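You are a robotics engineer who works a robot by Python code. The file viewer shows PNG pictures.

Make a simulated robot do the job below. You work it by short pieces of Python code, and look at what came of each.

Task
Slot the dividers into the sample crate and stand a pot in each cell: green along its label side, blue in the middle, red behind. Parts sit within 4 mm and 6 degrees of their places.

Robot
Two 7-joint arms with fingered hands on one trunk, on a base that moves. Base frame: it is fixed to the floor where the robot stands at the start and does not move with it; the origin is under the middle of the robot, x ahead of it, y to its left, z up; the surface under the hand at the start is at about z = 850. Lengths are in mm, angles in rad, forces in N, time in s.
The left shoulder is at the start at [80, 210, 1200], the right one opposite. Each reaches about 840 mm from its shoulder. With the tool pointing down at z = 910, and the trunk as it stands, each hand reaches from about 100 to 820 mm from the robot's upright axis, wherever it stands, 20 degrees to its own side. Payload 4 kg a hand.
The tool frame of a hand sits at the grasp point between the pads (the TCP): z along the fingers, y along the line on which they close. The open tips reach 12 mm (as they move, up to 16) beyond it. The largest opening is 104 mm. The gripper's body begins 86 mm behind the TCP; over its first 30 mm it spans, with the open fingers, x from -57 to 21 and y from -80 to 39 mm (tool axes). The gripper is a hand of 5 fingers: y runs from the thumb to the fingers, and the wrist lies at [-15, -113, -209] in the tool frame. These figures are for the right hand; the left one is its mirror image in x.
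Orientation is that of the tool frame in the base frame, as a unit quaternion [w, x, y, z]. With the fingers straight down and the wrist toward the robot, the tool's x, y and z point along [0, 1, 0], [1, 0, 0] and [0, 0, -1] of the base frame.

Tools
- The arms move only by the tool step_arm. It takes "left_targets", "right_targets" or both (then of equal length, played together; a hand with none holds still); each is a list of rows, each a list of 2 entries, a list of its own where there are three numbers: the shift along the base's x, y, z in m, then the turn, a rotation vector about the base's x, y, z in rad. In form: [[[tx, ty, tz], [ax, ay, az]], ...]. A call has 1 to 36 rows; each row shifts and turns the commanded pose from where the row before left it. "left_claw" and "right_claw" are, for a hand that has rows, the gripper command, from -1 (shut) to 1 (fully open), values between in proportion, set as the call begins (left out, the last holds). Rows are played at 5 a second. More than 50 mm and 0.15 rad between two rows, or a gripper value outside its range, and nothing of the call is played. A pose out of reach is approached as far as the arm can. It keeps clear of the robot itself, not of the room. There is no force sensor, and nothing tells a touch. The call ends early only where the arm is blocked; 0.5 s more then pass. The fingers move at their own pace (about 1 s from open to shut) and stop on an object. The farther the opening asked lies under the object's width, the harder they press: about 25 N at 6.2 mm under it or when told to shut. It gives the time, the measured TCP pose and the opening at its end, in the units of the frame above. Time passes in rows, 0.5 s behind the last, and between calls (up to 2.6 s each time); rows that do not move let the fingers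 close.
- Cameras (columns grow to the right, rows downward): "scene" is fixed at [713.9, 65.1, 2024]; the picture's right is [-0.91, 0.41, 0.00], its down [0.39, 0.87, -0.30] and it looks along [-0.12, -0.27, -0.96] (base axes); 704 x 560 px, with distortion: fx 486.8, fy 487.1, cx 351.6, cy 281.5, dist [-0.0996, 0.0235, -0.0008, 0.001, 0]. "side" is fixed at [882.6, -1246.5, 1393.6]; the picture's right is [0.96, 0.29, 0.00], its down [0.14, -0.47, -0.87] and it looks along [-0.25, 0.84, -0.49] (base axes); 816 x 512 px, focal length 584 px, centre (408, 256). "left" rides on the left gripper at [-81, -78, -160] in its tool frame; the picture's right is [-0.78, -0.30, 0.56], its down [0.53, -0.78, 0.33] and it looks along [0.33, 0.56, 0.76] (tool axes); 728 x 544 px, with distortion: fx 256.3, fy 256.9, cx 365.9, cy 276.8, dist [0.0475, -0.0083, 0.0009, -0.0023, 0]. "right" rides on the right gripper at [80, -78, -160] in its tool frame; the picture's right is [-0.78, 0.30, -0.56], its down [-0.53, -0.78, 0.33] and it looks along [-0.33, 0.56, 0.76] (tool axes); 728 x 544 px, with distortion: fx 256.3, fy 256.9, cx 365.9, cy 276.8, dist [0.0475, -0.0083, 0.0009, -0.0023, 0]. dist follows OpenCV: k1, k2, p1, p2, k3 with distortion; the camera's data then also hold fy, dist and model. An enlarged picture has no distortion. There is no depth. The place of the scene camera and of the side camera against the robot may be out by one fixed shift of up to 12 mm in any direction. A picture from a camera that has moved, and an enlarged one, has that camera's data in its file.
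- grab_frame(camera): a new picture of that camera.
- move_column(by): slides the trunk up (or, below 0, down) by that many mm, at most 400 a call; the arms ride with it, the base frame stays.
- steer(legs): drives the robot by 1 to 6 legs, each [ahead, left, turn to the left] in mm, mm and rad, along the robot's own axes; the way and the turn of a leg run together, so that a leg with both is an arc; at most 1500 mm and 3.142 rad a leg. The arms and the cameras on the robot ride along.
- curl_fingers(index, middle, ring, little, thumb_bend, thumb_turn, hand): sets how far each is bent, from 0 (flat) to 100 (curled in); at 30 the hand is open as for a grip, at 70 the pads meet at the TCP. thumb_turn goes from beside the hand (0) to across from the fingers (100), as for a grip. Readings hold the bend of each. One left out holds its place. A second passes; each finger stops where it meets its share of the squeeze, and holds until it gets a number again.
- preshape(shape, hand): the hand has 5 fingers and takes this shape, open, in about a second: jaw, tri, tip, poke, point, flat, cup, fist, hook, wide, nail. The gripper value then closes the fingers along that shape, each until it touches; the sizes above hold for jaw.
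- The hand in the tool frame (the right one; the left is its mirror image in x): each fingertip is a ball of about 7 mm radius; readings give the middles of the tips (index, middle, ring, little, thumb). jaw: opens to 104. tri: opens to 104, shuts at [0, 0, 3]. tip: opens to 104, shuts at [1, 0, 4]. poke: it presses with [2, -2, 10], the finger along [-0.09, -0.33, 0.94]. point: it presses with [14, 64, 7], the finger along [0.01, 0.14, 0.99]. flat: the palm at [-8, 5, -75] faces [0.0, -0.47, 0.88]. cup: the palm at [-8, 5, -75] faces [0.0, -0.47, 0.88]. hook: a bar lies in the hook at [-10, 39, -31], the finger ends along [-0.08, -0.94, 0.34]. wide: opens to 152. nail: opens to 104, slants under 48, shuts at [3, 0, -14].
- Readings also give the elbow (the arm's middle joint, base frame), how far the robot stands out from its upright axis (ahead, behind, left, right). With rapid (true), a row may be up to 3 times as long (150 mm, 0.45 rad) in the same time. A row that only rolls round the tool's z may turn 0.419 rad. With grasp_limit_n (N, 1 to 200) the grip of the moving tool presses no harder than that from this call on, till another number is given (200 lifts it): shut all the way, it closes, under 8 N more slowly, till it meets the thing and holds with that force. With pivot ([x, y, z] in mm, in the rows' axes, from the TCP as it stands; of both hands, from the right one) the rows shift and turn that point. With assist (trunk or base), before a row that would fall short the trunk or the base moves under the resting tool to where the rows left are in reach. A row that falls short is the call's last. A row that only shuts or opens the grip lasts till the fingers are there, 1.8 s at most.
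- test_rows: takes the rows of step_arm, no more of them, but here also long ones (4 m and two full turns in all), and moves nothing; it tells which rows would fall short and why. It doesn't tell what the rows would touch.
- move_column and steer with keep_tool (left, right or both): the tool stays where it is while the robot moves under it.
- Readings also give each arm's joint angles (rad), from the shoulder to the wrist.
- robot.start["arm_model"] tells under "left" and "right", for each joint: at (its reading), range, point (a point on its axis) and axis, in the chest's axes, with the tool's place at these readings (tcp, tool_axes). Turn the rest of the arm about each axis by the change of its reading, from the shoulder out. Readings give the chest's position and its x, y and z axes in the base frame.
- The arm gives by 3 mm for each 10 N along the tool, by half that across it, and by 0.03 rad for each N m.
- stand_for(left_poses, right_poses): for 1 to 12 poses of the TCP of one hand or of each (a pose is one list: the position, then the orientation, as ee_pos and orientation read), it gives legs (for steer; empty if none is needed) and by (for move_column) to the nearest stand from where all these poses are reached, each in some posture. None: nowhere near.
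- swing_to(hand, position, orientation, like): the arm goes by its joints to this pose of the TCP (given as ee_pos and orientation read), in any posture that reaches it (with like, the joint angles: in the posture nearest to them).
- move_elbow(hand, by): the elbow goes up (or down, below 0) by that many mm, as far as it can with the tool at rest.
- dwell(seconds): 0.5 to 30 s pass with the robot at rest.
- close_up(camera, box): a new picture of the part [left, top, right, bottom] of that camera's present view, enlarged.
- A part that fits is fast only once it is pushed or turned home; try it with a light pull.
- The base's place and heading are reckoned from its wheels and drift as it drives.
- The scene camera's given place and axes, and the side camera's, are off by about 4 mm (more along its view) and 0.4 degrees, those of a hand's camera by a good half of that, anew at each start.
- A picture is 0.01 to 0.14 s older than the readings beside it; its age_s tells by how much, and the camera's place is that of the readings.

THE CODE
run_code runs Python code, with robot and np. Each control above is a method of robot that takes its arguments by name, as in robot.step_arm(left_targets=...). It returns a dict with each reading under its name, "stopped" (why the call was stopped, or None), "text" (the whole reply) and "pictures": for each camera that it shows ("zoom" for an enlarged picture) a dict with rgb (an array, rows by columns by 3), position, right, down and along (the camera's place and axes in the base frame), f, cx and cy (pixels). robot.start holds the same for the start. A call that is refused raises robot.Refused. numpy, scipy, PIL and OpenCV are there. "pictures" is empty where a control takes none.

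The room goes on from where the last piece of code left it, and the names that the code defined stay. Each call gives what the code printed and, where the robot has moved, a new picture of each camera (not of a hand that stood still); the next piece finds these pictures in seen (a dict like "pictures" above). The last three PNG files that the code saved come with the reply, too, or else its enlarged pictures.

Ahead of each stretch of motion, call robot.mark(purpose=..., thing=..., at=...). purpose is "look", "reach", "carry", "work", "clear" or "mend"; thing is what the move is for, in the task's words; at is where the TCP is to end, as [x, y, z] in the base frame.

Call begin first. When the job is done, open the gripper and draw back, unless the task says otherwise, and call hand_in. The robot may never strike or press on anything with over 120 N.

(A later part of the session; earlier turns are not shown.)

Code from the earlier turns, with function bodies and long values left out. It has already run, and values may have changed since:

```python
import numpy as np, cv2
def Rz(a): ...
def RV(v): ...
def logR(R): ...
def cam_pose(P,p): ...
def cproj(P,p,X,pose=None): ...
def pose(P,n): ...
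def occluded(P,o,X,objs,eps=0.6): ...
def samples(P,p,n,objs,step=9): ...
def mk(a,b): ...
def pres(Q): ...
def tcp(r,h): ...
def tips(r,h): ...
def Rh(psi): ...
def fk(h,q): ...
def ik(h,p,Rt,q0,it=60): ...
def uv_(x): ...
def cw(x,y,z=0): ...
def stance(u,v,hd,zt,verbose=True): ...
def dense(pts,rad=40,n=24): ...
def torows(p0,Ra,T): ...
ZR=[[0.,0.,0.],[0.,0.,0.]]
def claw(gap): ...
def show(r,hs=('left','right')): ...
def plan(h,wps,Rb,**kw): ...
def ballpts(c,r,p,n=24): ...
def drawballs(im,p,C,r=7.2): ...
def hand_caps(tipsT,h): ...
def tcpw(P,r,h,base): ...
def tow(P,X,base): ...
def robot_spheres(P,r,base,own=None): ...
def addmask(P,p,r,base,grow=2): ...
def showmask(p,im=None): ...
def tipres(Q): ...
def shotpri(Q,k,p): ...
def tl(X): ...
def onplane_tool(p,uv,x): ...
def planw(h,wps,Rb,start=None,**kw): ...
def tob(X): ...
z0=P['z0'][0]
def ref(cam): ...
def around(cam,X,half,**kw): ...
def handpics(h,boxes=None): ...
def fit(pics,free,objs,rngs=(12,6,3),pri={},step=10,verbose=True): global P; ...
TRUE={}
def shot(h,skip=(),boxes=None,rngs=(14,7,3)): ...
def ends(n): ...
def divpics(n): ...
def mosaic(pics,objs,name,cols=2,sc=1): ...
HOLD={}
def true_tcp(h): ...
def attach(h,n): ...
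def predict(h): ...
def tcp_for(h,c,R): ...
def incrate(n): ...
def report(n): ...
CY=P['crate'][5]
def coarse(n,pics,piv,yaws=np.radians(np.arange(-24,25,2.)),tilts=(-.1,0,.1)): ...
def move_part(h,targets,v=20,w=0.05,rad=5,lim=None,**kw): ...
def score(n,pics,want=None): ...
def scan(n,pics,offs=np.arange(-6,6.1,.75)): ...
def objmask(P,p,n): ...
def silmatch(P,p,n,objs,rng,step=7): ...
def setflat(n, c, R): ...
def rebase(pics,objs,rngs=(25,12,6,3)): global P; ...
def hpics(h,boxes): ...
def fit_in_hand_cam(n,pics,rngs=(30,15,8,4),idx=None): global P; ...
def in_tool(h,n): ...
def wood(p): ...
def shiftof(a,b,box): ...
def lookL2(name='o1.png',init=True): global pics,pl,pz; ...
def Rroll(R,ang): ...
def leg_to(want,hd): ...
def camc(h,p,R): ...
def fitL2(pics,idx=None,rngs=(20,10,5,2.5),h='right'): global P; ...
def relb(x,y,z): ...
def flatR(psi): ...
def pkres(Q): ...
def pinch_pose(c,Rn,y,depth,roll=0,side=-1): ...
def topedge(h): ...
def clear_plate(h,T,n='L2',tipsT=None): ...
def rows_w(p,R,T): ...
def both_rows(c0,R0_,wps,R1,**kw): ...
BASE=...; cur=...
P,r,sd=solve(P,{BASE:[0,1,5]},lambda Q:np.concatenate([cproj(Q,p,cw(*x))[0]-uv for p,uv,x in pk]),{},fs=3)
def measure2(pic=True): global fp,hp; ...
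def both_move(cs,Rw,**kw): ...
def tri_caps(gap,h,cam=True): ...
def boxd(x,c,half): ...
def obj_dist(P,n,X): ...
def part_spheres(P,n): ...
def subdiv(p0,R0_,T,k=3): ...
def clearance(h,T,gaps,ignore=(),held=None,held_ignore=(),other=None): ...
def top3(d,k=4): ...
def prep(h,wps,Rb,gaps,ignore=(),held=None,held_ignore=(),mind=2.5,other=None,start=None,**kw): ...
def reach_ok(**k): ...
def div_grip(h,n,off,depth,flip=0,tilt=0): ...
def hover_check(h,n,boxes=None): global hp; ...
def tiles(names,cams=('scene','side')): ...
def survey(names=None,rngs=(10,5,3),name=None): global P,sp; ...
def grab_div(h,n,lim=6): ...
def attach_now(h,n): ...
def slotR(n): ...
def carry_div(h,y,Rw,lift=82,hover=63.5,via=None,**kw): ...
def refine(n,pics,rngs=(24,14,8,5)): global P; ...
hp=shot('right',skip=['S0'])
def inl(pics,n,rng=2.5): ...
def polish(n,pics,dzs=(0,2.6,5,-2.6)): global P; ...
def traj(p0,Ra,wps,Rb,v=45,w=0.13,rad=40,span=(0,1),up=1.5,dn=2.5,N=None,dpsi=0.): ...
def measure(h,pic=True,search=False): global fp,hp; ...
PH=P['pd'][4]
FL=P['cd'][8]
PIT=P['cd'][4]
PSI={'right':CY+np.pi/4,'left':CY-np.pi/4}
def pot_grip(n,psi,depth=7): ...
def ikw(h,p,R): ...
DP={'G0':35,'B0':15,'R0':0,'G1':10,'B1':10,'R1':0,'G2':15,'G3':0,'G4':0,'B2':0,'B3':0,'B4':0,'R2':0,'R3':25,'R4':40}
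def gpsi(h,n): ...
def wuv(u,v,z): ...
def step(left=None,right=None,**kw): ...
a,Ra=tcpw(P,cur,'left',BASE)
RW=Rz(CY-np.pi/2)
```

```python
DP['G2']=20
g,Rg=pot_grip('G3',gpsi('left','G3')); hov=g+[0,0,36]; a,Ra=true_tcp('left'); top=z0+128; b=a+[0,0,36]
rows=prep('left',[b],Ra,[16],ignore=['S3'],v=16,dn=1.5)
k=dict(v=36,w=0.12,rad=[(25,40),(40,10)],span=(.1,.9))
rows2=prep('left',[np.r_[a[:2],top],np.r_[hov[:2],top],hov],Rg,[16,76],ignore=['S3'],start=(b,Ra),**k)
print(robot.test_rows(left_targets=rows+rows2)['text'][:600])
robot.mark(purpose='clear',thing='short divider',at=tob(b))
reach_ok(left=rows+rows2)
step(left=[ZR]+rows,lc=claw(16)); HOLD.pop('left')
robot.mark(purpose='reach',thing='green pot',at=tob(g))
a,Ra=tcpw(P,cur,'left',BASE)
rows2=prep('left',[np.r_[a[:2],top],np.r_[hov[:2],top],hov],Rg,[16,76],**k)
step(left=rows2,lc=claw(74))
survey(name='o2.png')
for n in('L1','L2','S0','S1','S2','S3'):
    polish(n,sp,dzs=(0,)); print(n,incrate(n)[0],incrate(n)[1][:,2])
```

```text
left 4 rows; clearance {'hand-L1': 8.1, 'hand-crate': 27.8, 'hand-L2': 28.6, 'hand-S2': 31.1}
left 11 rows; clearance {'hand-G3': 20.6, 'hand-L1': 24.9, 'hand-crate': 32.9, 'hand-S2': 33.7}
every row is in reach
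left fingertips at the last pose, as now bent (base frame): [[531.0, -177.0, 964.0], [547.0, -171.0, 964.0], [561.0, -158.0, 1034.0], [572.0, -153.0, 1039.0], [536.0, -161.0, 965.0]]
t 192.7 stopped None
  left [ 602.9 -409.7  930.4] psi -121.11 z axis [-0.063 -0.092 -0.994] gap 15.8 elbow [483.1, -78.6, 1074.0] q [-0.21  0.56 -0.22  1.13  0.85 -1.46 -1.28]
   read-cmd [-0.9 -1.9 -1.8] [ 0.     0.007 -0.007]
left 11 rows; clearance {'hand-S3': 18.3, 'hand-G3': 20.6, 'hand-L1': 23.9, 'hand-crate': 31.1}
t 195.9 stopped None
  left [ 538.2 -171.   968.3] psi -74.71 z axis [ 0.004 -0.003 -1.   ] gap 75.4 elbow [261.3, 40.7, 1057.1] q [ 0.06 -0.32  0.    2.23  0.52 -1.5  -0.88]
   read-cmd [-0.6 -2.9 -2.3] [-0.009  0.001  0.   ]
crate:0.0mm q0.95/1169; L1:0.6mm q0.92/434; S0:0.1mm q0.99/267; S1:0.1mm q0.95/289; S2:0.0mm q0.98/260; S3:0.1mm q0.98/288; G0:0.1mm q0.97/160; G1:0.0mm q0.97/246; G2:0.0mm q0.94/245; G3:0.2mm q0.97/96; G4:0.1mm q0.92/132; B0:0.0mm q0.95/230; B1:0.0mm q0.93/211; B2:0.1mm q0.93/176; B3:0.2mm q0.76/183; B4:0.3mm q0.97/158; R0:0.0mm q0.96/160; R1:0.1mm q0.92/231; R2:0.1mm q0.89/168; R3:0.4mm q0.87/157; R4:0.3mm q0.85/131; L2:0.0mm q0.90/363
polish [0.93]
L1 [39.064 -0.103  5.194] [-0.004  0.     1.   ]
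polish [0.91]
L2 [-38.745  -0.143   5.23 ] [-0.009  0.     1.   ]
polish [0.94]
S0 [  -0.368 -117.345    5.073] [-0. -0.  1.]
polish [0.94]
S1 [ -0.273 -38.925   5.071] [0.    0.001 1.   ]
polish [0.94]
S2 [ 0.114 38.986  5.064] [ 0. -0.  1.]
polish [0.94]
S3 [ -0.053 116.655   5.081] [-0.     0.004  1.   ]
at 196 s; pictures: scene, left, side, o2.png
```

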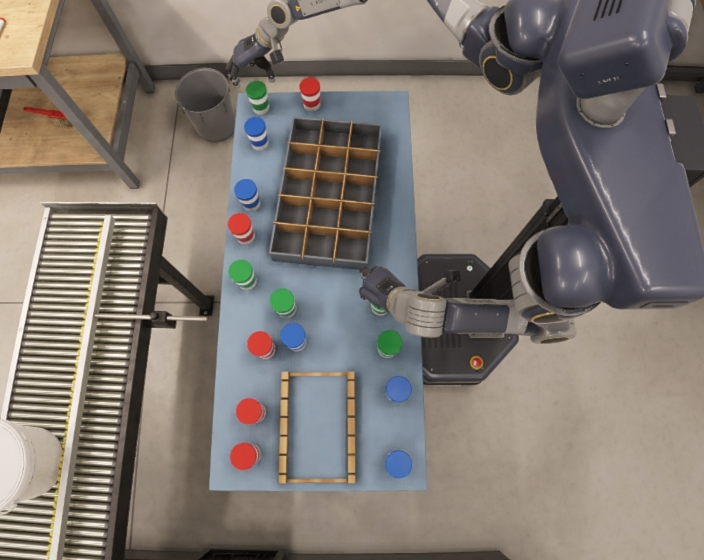

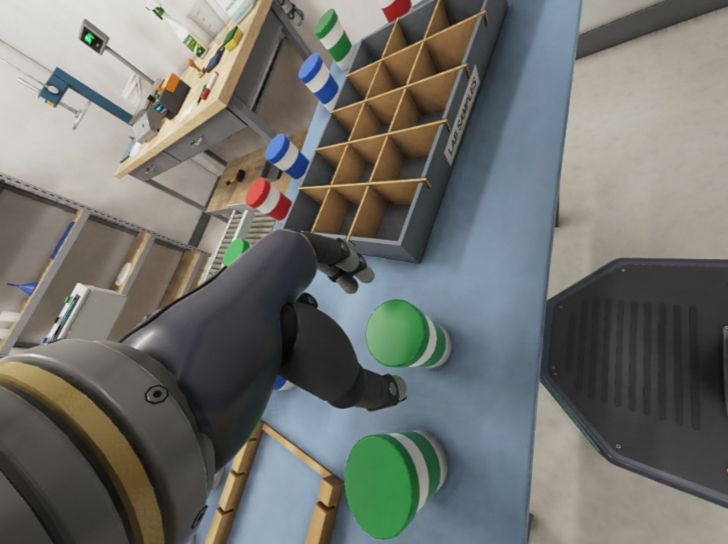

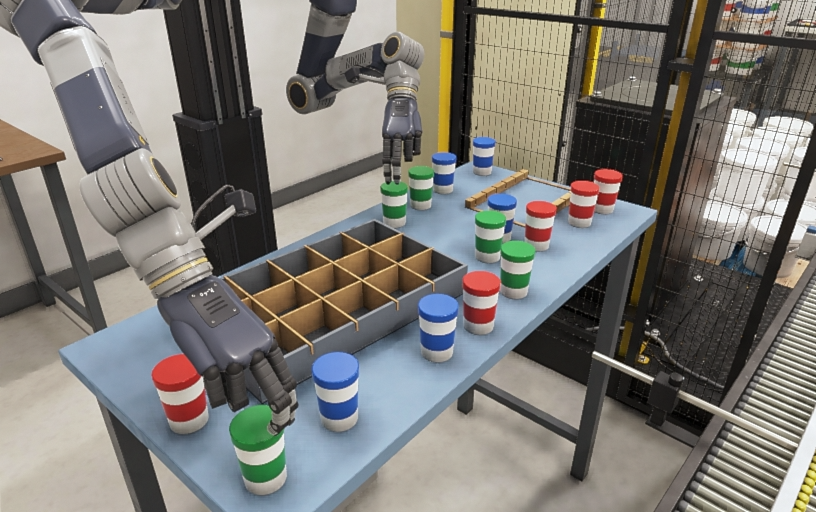

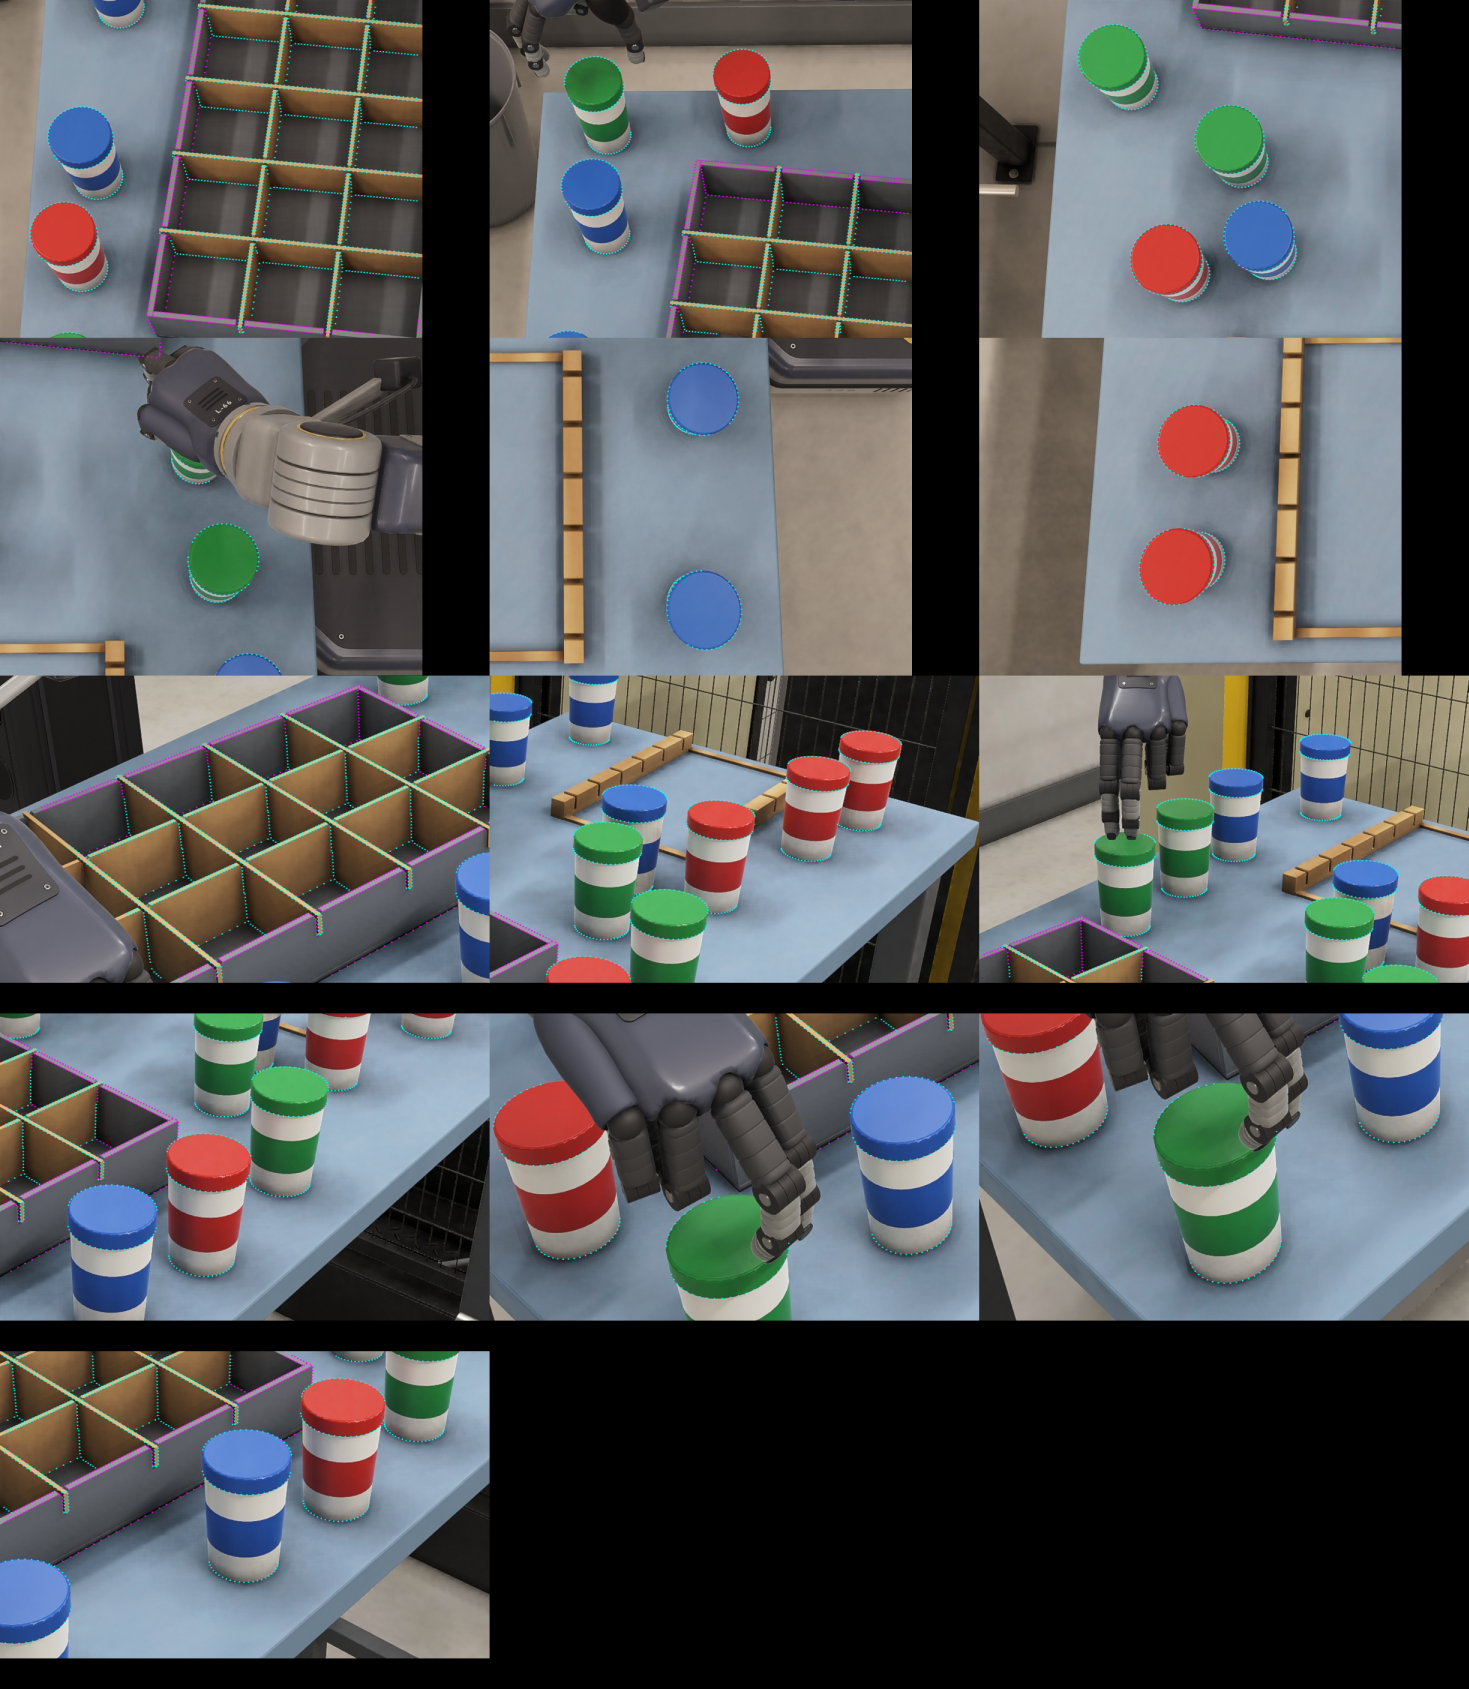

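```python
P['pb']=np.array([17.,49.,24.0,25.5])  # band z lo, z hi, radii
def pot_pts(P,n,kind,ang):
    R,hl,r0,r1,H=P['pd']; b=P['pb']; rr=np.array([R,R,r0,b[2],b[3]])[kind]; zz=np.array([H,H-hl,0,b[0],b[1]])[kind]
    c,Rm=pose(P,n)
    return np.c_[rr*np.cos(ang),rr*np.sin(ang),zz]@Rm.T+c
_samples0=samples
def samples(P,p,n,objs,step=9):
    if n[0] not in'GBR': return _samples0(P,p,n,objs,step)
    cp=cam_pose(P,p); Hh,W=p['rgb'].shape[:2]; m=64
    ang=np.tile(np.linspace(0,2*np.pi,m,endpoint=False),5); kind=np.repeat([0,1,2,3,4],m)
    X=pot_pts(P,n,kind,ang); X2=pot_pts(P,n,kind,ang+0.01); key=(kind,ang)
    o=cp[0]; c,Rm=pose(P,n); x=(X-c)@Rm; ol=(o-c)@Rm
    face=(x[:,:2]*(ol-x)[:,:2]).sum(1)/np.linalg.norm(x[:,:2],axis=1)/np.linalg.norm(ol-x,axis=1)
    keep=np.where(kind==0,face<-0.03,face>np.where(kind>2,0.1,0.03))
    # hidden by its own lid
    Rr,hl,r0,r1,H=P['pd']; d=ol-x
    for z in(H-hl,H):
        q=x[:,:2]+d[:,:2]*((z-x[:,2])/d[:,2])[:,None]; keep&=~((kind>=2)&(np.hypot(*q.T)<Rr+1.0)&(d[:,2]>0))
    U=cproj(P,p,X,cp); T=cproj(P,p,X2,cp)-U; T/=np.linalg.norm(T,axis=1,keepdims=True)+1e-12
    keep&=(U[:,0]>6)&(U[:,0]<W-7)&(U[:,1]>6)&(U[:,1]<Hh-7)&(((X-cp[0])@cp[1][2])>20)
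    k=np.where(keep)[0]
    if len(k): k=k[~occluded(P,cp[0],X[k],[m_ for m_ in objs if m_!=n])]
    if 'mask' in p and len(k): k=k[~p['mask'][U[k,1].astype(int),U[k,0].astype(int)]]
    return tuple(v[k] for v in key),U[k],np.c_[-T[k,1],T[k,0]]
ns=['B0','B1','R1','G1','G3','R2']
pp=[around('side',pose(P,n)[0]+[0,0,42],55) for n in ns]
mosaic(pp,ns,'o1.png',cols=3,sc=.55)
```

```text
at 196 s; pictures: o1.png
```

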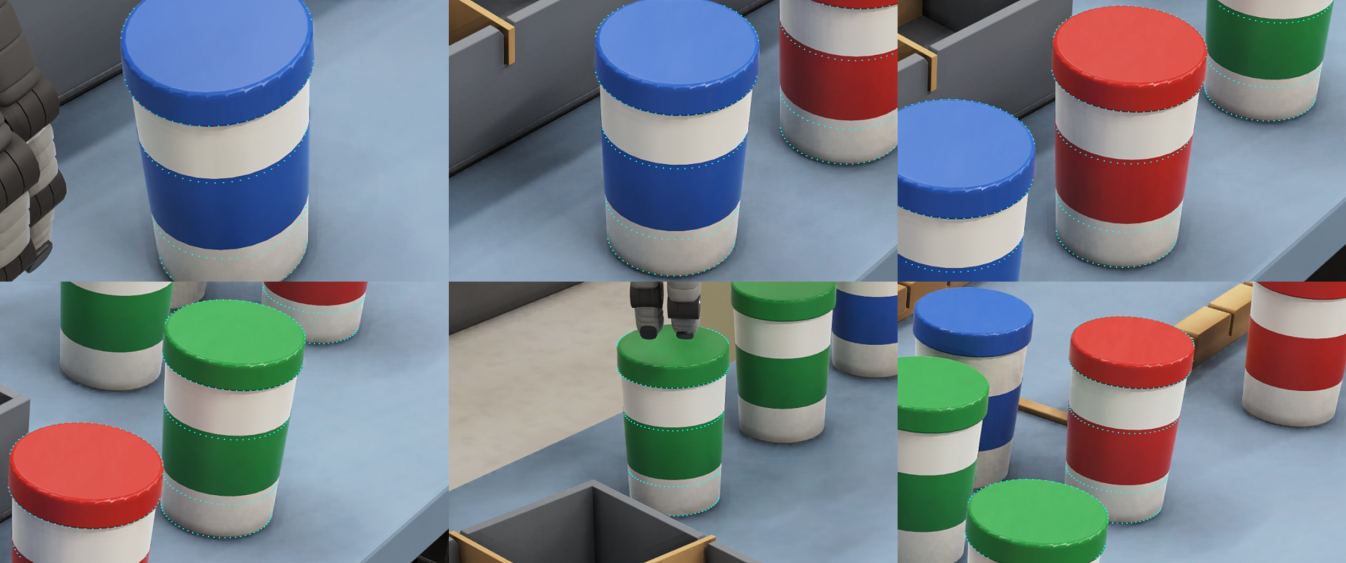

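```python
P['pb']=np.array([21.,51.,24.2,25.6])
pp2=pp+[around('scene',pose(P,n)[0]+[0,0,42],32) for n in('B0','B1','R1','R0','G1')]
M,sd=fit(pp2,{'pb':None},ns+['R0'],rngs=(8,4,2.5)); print(P['pb'],sd)
mosaic(pp2[3:9],ns+['R0'],'o1.png',cols=3,sc=.55)
```

```text
inliers {'other/side': '977/1193', 'other/scene': '707/797'}
[21.268 51.179 24.514 26.105] {'pb': array([0.039, 0.038, 0.031, 0.03 ])}
at 196 s; pictures: o1.png
```

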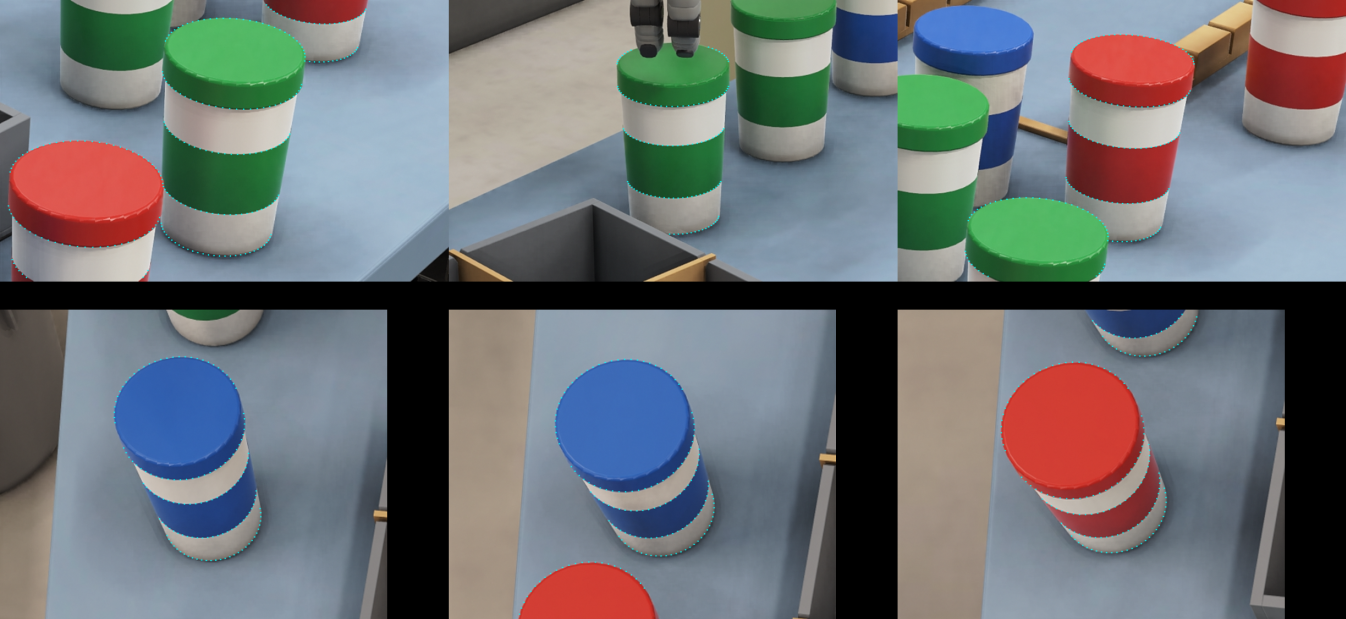

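```python
def lid_in_tool(h,n):
    a,Ra=true_tcp(h); c,Rn=pose(P,n); return Ra.T@(c+Rn@[0,0,PH-7]-a)
def pot_look(h,n):
    global hp
    hp=shot(h); x=lid_in_tool(h,n); print(n,'lid middle in tool',x.round(1),'(want 0,0.5,3.3)'); return x
pot_look('right','G0')
g,Rg=pot_grip('G0',gpsi('right','G0'))
robot.mark(purpose='reach',thing='green pot',at=tob(g))
rows=prep('right',[g+[0,0,22],g],Rg,[76],v=15,w=0.05,rad=8,mind=3); reach_ok(right=rows); step(right=rows)
pot_look('right','G0'); print(cur['right_fingertips']); mosaic([hp[3],around('side',g,70)],['G0'],'o1.png',sc=.7)
```

```text
inliers {'other/right': '385/410', 'crate/right': '67/79'}
shot sh58 true-read [ 0.792 -0.052 -0.969] [-0.002 -0.003  0.   ]
G0 lid middle in tool [ 1.5  1.4 38.7] (want 0,0.5,3.3)
right 5 rows; clearance {'hand-G0': 8.5, 'hand-R0': 61.2, 'hand-table': 69.5, 'hand-B0': 80.3}
t 197.8 stopped None
  right [ 605.4 -843.8  934.1] psi -19.95 z axis [-0.002  0.003 -1.   ] gap 78.5 elbow [284.1, -668.5, 1306.4] q [ 0.81  1.42 -2.29  0.62 -0.57  0.47  2.45]
   read-cmd [-1.4  0.1  1.9] [ 0.003 -0.002  0.002]
inliers {'other/right': '340/359', 'crate/right': '61/74'}
shot sh59 true-read [ 1.187  0.909 -1.8  ] [ 0.001 -0.001  0.001]
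G0 lid middle in tool [-1.7 -0.9  2.9] (want 0,0.5,3.3)
[[9.4, 44.2, 3.5], [-7.8, 45.5, 3.6], [-25.8, -6.9, -55.2], [-35.9, -7.6, -62.5], [1.0, -46.4, 2.8]]
at 198 s; pictures: scene, right, side, o1.png
```

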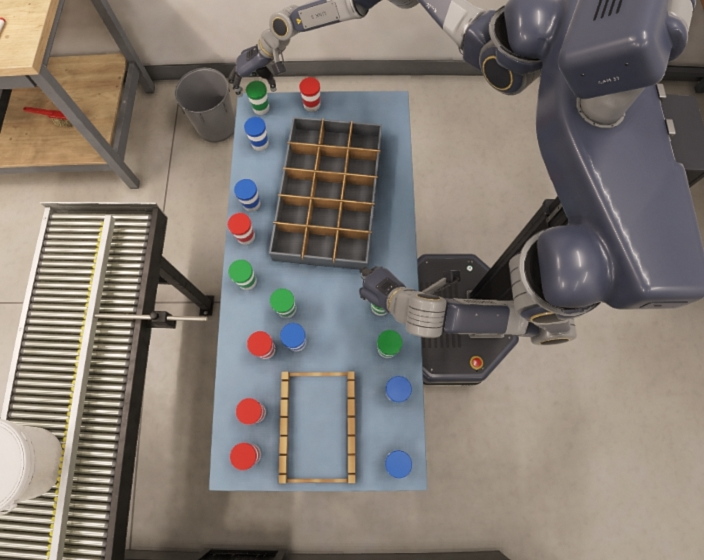

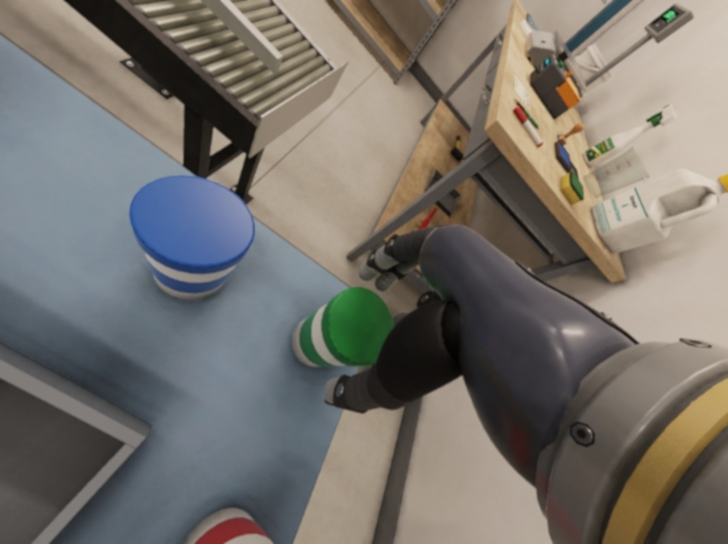

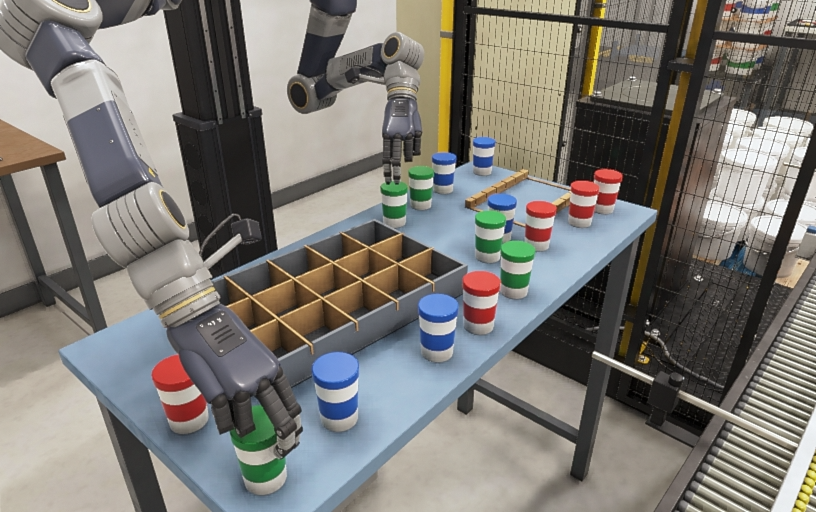

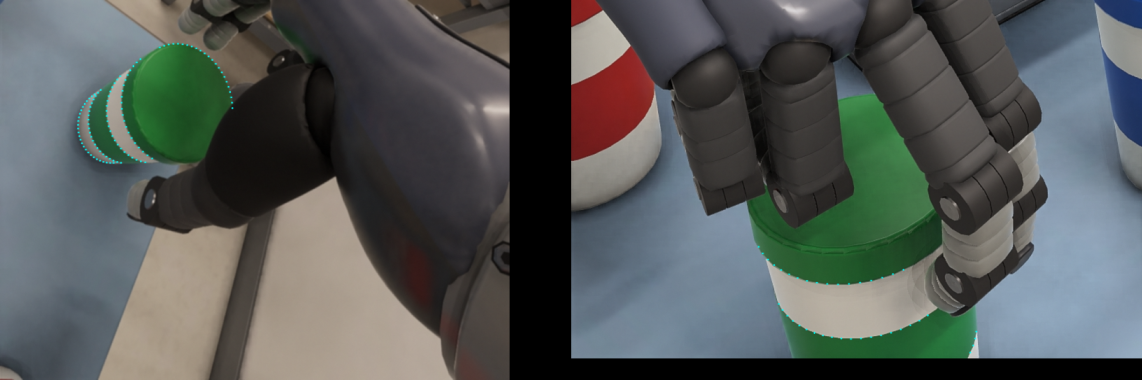

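```python
def potpics(h,n):
    c,R=pose(P,n); X=c+R@[0,0,48]
    k=hp[0]['shot']
    return [around(h,X,62,shot=k),around('scene',X,56),around('side',X,68)]
def pot_fit(n,pics,upright=None,rngs=(14,8,4,2.5)):
    """upright: height of the base when it is known to stand"""
    if upright is not None: P[n][2]=upright; P[n][3:5]=0
    p0=P[n].copy()
    fit(pics,{n:[0,1] if upright is not None else [0,1,2,3,4]},[n],rngs=rngs,pri={n:(p0,[8,8,4,.08,.08,1])},verbose=False)
    return inl(pics,n)
def pot_report(n,cell=None):
    c,R=incrate(n); up=R[:,2]
    if cell is None: print(n,'at',np.round(uv_(pose(P,n)[0]),1),'z %.1f'%P[n][2],'tilt',up[:2].round(3))
    else:
        e=c[:2]-np.array(cell)*PIT; print(n,'cell',cell,'base off',e.round(1),'lid off',(e+up[:2]*PH).round(1),'z over floor %.1f'%(c[2]-FL),'tilt',up[:2].round(3)); return e
def pot_measure(h,cell=None,pic=True):
    global hp,pp
    n=HOLD[h][0]; predict(h); hp=shot(h,skip=[n]); predict(h); pp=potpics(h,n)
    q=pot_fit(n,pp); print('fit quality %.2f'%q); e=pot_report(n,cell); attach(h,n)
    if pic: mosaic(pp,[n],'o1.png',cols=3,sc=.55)
    return q,e
def pot_grab(h,n,lim=12):
    step(**{h:[ZR]},**{h[0]+'c':-1},grasp_limit_n=lim); print('  tips',np.array(cur[h+'_fingertips'])[[0,1,4]].tolist())
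    attach_now(h,n); return pot_measure(h)
pot_grab('right','G0')
```

```text
t 199.7 stopped None
  right [ 605.2 -843.5  933.8] psi -19.95 z axis [-0.004  0.002 -1.   ] gap 54.0 elbow [284.1, -668.5, 1306.4] q [ 0.81  1.42 -2.29  0.62 -0.57  0.47  2.45]
   read-cmd [-1.6  0.4  1.6] [ 0.002 -0.001  0.002]
  tips [[9.1, 30.9, 4.0], [-8.5, 33.1, 4.0], [0.0, -36.5, 3.6]]
inliers {'other/right': '133/148', 'crate/right': '61/74'}
shot sh60 true-read [ 1.066  0.825 -1.411] [-0.002  0.     0.001]
fit quality 0.75
G0 at [ 898.3 -537. ] z 0.1 tilt [0.001 0.002]
in hand [-1.649 -2.279 80.69 ] top [-1.618 -2.552 -4.193] up [ 0.    -0.003 -1.   ]
at 200 s; pictures: scene, right, side, o1.png
```

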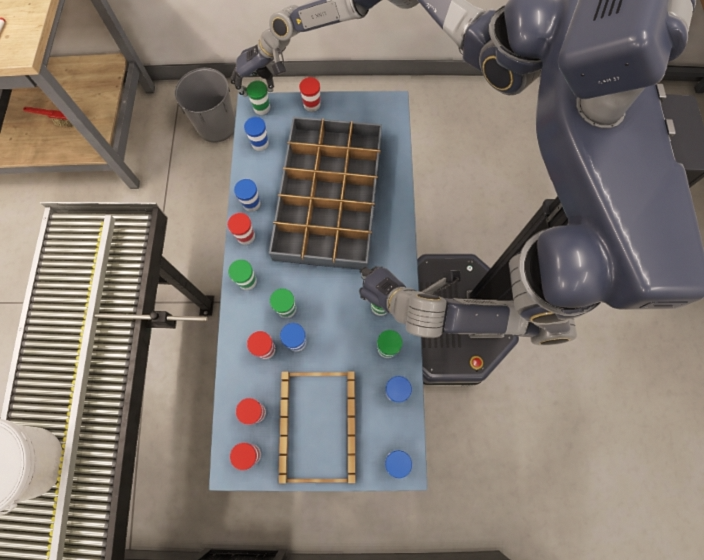

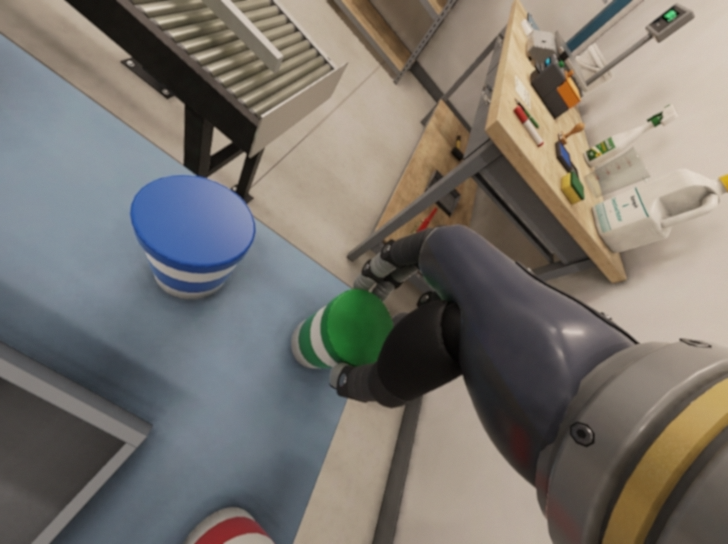

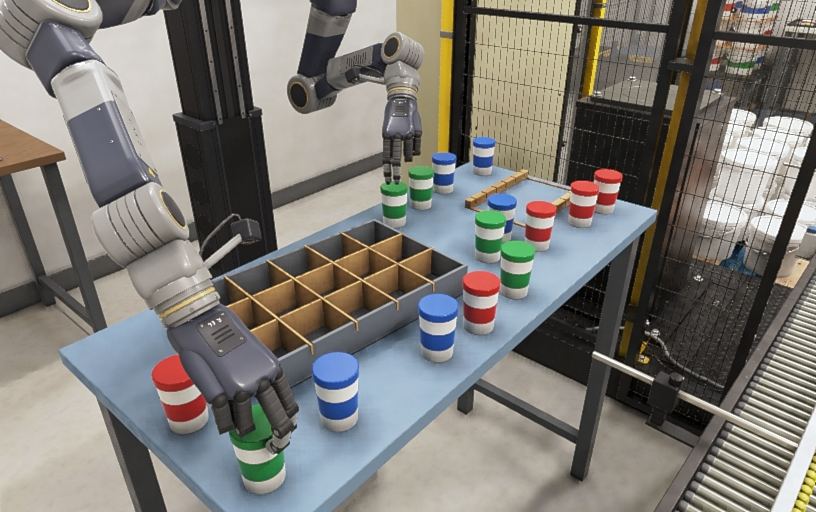

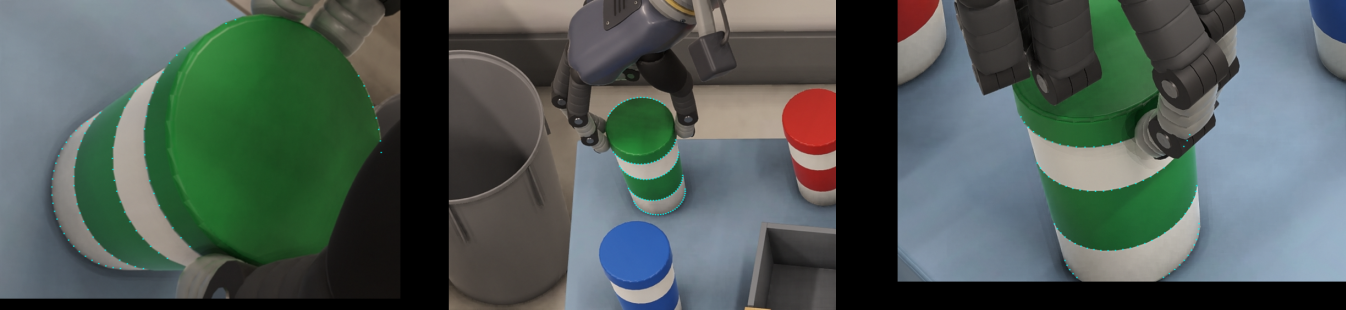

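```python
def cellw(cell,dz=0): return cw(cell[0]*PIT,cell[1]*PIT,FL+dz)
def pot_goal(h,cell,dz,psi=None):
    """TCP pose that stands the held pot upright in the cell"""
    n,t,Rr=HOLD[h]; Ra=Rh(PSI[h] if psi is None else psi); up=Ra@Rr[:,2]; v=np.cross(up,[0,0,1.]); Ra=RV(v)@Ra
    return cellw(cell,dz)-Ra@t,Ra
def pot_carry(h,cell,stop=10,via=None,go=True,tops=(80,96,112,125),need=13):
    n=HOLD[h][0]; a,Ra=true_tcp(h); pt,Rt=pot_goal(h,cell,stop); zb=pose(P,n)[0][2]-z0
    walls=['crate','L1','L2','S0','S1','S2','S3']
    for top in tops:
        zt=a[2]+top-zb; wps=[np.r_[a[:2],zt]]+[np.r_[v[:2],zt] for v in via or []]+[np.r_[pt[:2],zt],pt]
        k=dict(v=38,w=0.1,rad=[(35,45)]+[(60,60)]*len(via or [])+[(30,top-64)],span=(.15,.72),up=2.5,dn=4)
        T=traj(a,Ra,wps,Rt,**k); TT=subdiv(a,Ra,T)
        d=clearance(h,TT,[55],held=HOLD[h],held_ignore=['table']+walls)
        T1=[x for x in TT if np.linalg.norm(x[0][:2]-pt[:2])>1.5]
        d2={k_:v for k_,v in clearance(h,T1,[55],held=HOLD[h],held_ignore=['table']).items() if k_[5:] in walls}
        if min([v for k_,v in d.items() if k_[:4]=='part']+[99])>=need and min(list(d2.values())+[99])>=11: break
    else: raise AssertionError(str(top3(d))+str(top3(d2)))
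    assert min(d.values())>4,d
    rows=rows_w(a,Ra,T); print('carry',n,'top',top,len(rows),'rows',top3(d,3),top3(d2,2)); reach_ok(**{h:rows})
    if go:
        robot.mark(purpose='carry',thing=COL[n[0]]+' pot',at=tob(pot_goal(h,cell,0)[0])); step(**{h:rows})
        return pot_measure(h,cell)
COL={'G':'green','B':'blue','R':'red'}
def pot_grip(n,psi,depth=6.5):
    Rg=Rh(psi); return pose(P,n)[0]+[0,0,PH-depth]-Rg@[0,-0.8,3.5],Rg
pot_carry('right',(-1,-2))
```

```text
carry G0 top 80 16 rows {'part-R0': 17.3, 'hand-S0': 28.9, 'hand-L2': 28.9} {'part-L2': 12.9, 'part-crate': 16.9}
t 203.3 stopped None
  right [ 390.9 -598.4  947.9] psi 14.79 z axis [-0.002 -0.003 -1.   ] gap 48.2 elbow [73.6, -658.2, 1372.7] q [ 1.54  1.63 -2.4   1.86 -0.92  0.21  2.05]
   read-cmd [-1.7  1.3  1.5] [-0.003 -0.001 -0.   ]
inliers {'crate/right': '444/485', 'other/right': '1104/1254'}
shot sh61 true-read [ 0.404  0.577 -0.666] [-0.002 -0.    -0.   ]
fit quality 0.71
G0 cell (-1, -2) base off [-1.7  0.4] lid off [-0.9 -0.2] z over floor 10.2 tilt [ 0.01  -0.006]
in hand [-0.568 -2.656 81.213] top [-1.886 -2.717 -3.66 ] up [-0.016 -0.001 -1.   ]
at 203 s; pictures: scene, right, side, o1.png
```

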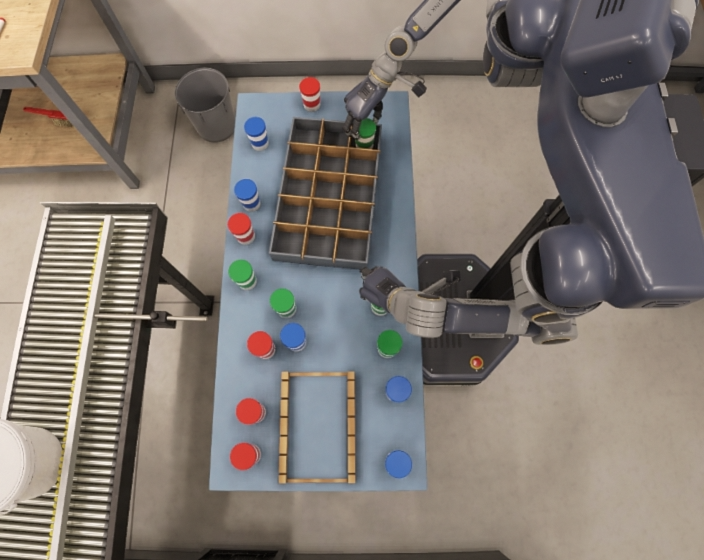

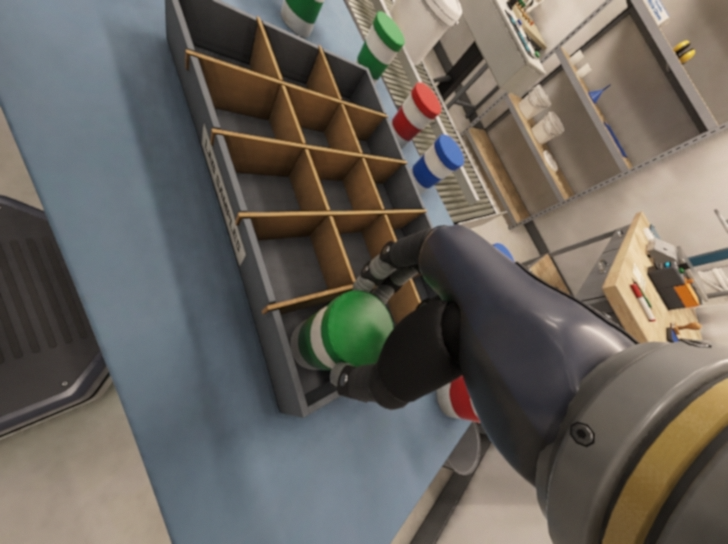

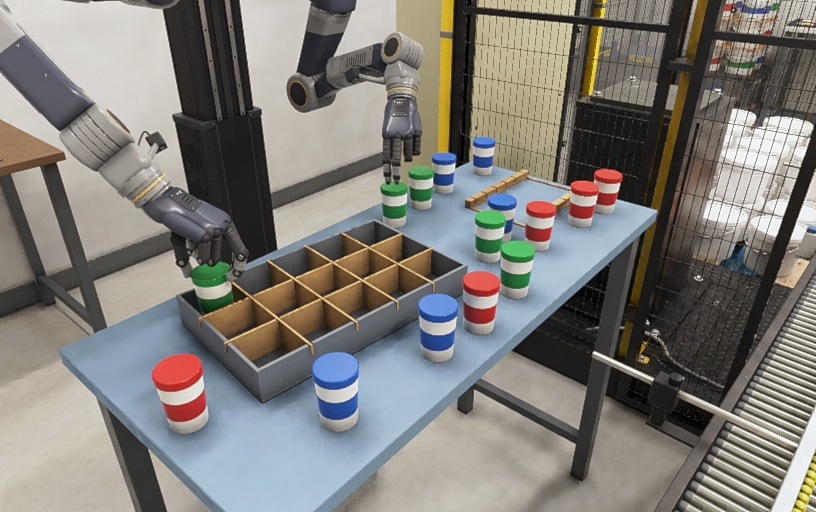

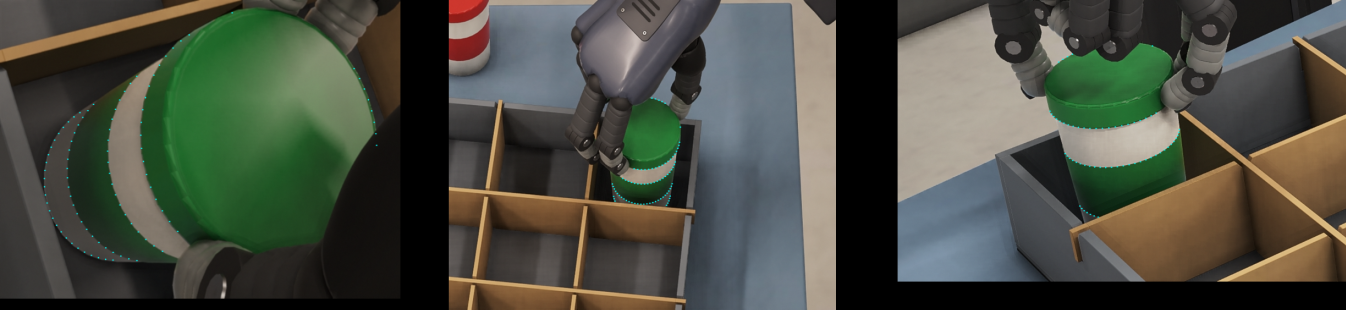

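```python
print(cur['right_fingertips'])
def cellw(cell,dz=0): return cw(cell[0]*(PIT+.3),cell[1]*PIT+(.3*np.sign(cell[1]) if abs(cell[1])==2 else 0),FL+dz)
def pot_down(h,cell,gain=0.8,press=0.4):
    n=HOLD[h][0]; a,Ra=true_tcp(h); pt,Rt=pot_goal(h,cell,-press,psi=np.arctan2(Ra[1,1],Ra[0,1]))
    Rt=RV(logR(Rt@Ra.T)*gain)@Ra; pt[:2]=a[:2]+(pt[:2]-a[:2])*gain
    mid=np.r_[pt[:2],pt[2]+0.4*(a[2]-pt[2])]
    rows=planw(h,[mid,pt],Rt,start=(a,Ra),v=5.5,w=0.03,rad=2,span=(0,.65),up=1,dn=1.5)
    step(**{h:rows}); return pot_measure(h,cell)
def pot_release(h,cell,gap=73):
    global hp,pp
    n=HOLD[h][0]; robot.mark(purpose='clear',thing=COL[n[0]]+' pot',at=tob(true_tcp(h)[0]+[0,0,35]))
    step(**{h:[ZR]},**{h[0]+'c':claw(gap)}); HOLD.pop(h)
    hp=shot(h,skip=[n]); pp=potpics(h,n); q=pot_fit(n,pp); pot_report(n,cell); q=pot_fit(n,pp,upright=FL,rngs=(4,2.5)); print('fit quality %.2f'%q); e=pot_report(n,cell)
    mosaic(pp,[n],'o1.png',cols=3,sc=.55); CELL[n]=cell; return q,e
CELL={}
q,e=pot_down('right',(-1,-2))
assert q>.5 and np.linalg.norm(e)<2.5 and abs(incrate('G0')[0][2]-FL)<1.5
pot_release('right',(-1,-2))
```

```text
[[9.0, 29.8, 3.9], [-9.2, 29.4, 4.5], [-25.2, -4.2, -65.7], [-37.1, -6.1, -71.0], [-0.5, -35.4, 3.6]]
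t 204.4 stopped None
  right [ 392.3 -598.9  938.2] psi 14.54 z axis [ 0.003 -0.012 -1.   ] gap 48.2 elbow [75.9, -657.8, 1364.8] q [ 1.53  1.6  -2.42  1.84 -0.93  0.18  2.04]
   read-cmd [-0.6  1.1  2.4] [-0.004 -0.002 -0.004]
inliers {'crate/right': '434/479', 'other/right': '1051/1193'}
shot sh62 true-read [-0.657  0.468 -1.518] [ 0.001  0.    -0.001]
fit quality 0.77
G0 cell (-1, -2) base off [ 0.1 -0.4] lid off [ 0.  -0.2] z over floor 0.8 tilt [-0.     0.003]
in hand [-1.063 -2.345 80.041] top [-1.894 -2.212 -4.837] up [-0.01   0.002 -1.   ]
t 205.9 stopped None
  right [ 391.2 -599.7  938.2] psi 14.54 z axis [ 0.003 -0.012 -1.   ] gap 75.3 elbow [74.0, -657.3, 1363.8] q [ 1.53  1.6  -2.42  1.84 -0.93  0.19  2.03]
   read-cmd [-1.7  0.3  2.4] [-0.004 -0.002 -0.004]
inliers {'crate/right': '425/466', 'other/right': '1060/1193'}
shot sh63 true-read [ 0.173  0.36  -1.351] [ 0.001 -0.001 -0.002]
G0 cell (-1, -2) base off [-0.2 -0.6] lid off [-0.1 -0.2] z over floor 0.8 tilt [0.002 0.005]
fit quality 0.43
G0 cell (-1, -2) base off [-0.1 -0.6] lid off [-0.1 -0.6] z over floor -0.0 tilt [0. 0.]
at 206 s; pictures: scene, right, side, o1.png
```

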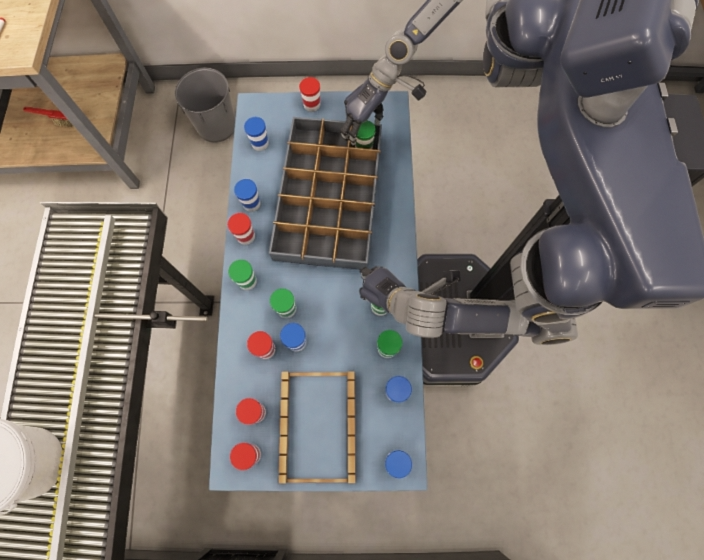

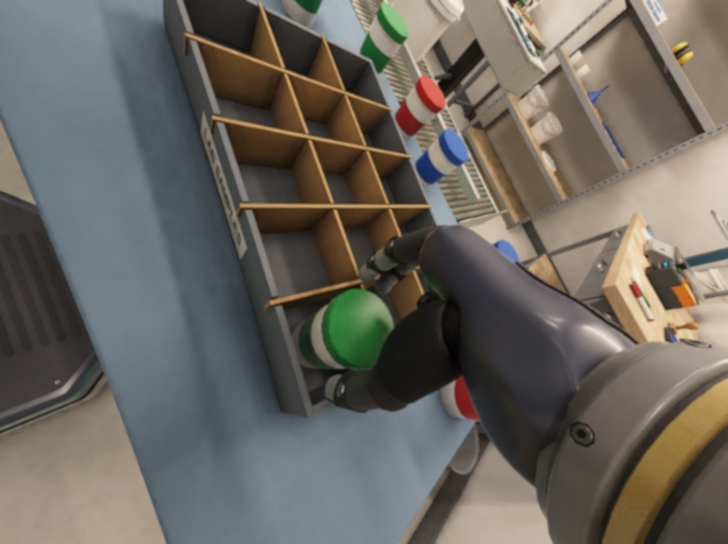

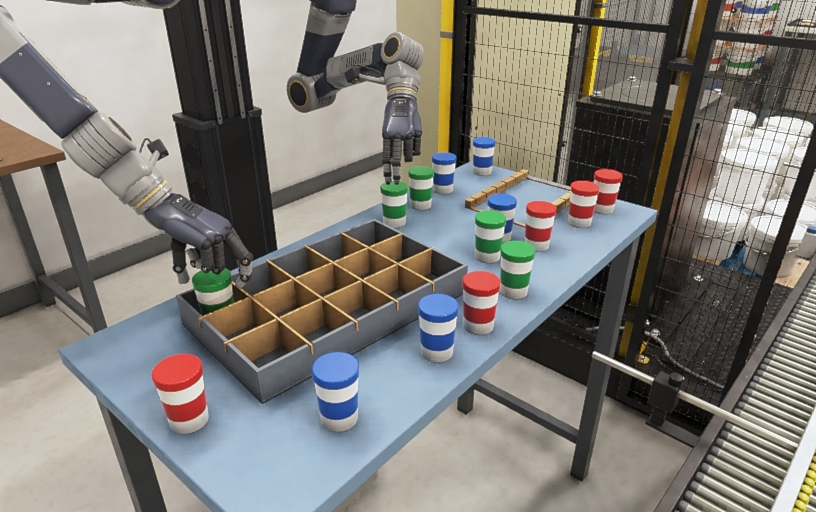

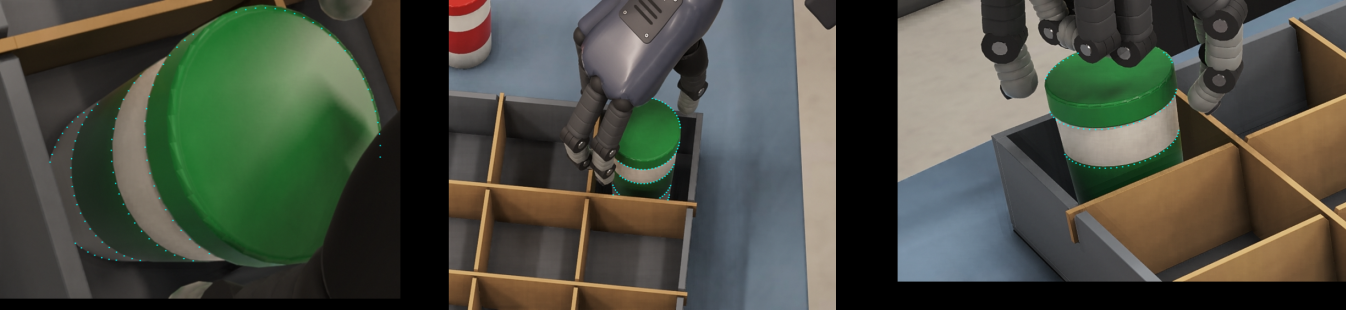

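```python
FL=5.05; P['cd'][8]=5.0; P['G0'][2]=FL
OFF={'right':np.array([0.7,0.3,-1.0]),'left':np.array([0.3,0.6,-0.2])}
def pot_reach(h,n,go=True,top=126,via=None):
    survey([n]); g,Rg=pot_grip(n,gpsi(h,n)); a,Ra=true_tcp(h); zt=z0+top
    wps=[np.r_[a[:2],zt]]+[np.r_[v[:2],zt] for v in via or []]+[np.r_[g[:2],zt],g]
    k=dict(v=40,w=0.11,rad=[(top-101,30)]+[(60,60)]*len(via or [])+[(30,top-103)],span=(.15,.8),up=2,dn=3.5)
    rows=prep(h,wps,Rg,[75],mind=4.5,**k); reach_ok(**{h:rows})
    if go:
        robot.mark(purpose='reach',thing=COL[n[0]]+' pot',at=tob(g)); step(**{h:rows})
        survey([n]); return pot_look(h,n)-[0,-0.8,3.5]
x=pot_reach('right','B0'); print(x)
if np.abs(x).max()<3.2: pot_grab('right','B0')
```

```text
B0:0.0mm q0.98/295
right 12 rows; clearance {'hand-G0': 6.4, 'hand-B0': 7.8, 'hand-S0': 22.3, 'hand-L2': 22.3}
t 208.8 stopped None
  right [ 650.5 -733.8  933.7] psi 0.16 z axis [-0.003  0.003 -1.   ] gap 75.3 elbow [298.4, -667.0, 1311.0] q [ 0.76  1.45 -2.23  0.84 -0.62  0.47  2.29]
   read-cmd [-0.8 -0.2  1.3] [-0.     0.001 -0.003]
B0:0.0mm q0.99/267
inliers {'crate/right': '204/230', 'other/right': '518/577'}
shot sh64 true-read [ 0.375  0.032 -0.687] [ 0.001  0.001 -0.002]
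B0 lid middle in tool [ 0.8 -1.9  3.6] (want 0,0.5,3.3)
[ 0.827 -1.106  0.078]
t 210.3 stopped None
  right [ 650.6 -733.8  933.4] psi 0.16 z axis [-0.003  0.003 -1.   ] gap 55.0 elbow [298.4, -667.0, 1311.0] q [ 0.76  1.44 -2.23  0.84 -0.62  0.47  2.29]
   read-cmd [-0.7 -0.2  1. ] [-0.     0.001 -0.003]
  tips [[7.5, 32.8, 4.9], [-9.6, 32.6, 2.6], [0.2, -37.0, 2.7]]
inliers {'crate/right': '211/230', 'other/right': '315/365'}
shot sh65 true-read [ 0.485 -0.011 -1.159] [ 0.003  0.002 -0.002]
fit quality 0.73
B0 at [ 895.7 -417.4] z -0.1 tilt [0.002 0.   ]
in hand [ 0.498 -2.026 80.785] top [ 0.962 -2.249 -4.096] up [ 0.005 -0.003 -1.   ]
at 210 s; pictures: scene, right, side, o1.png
```

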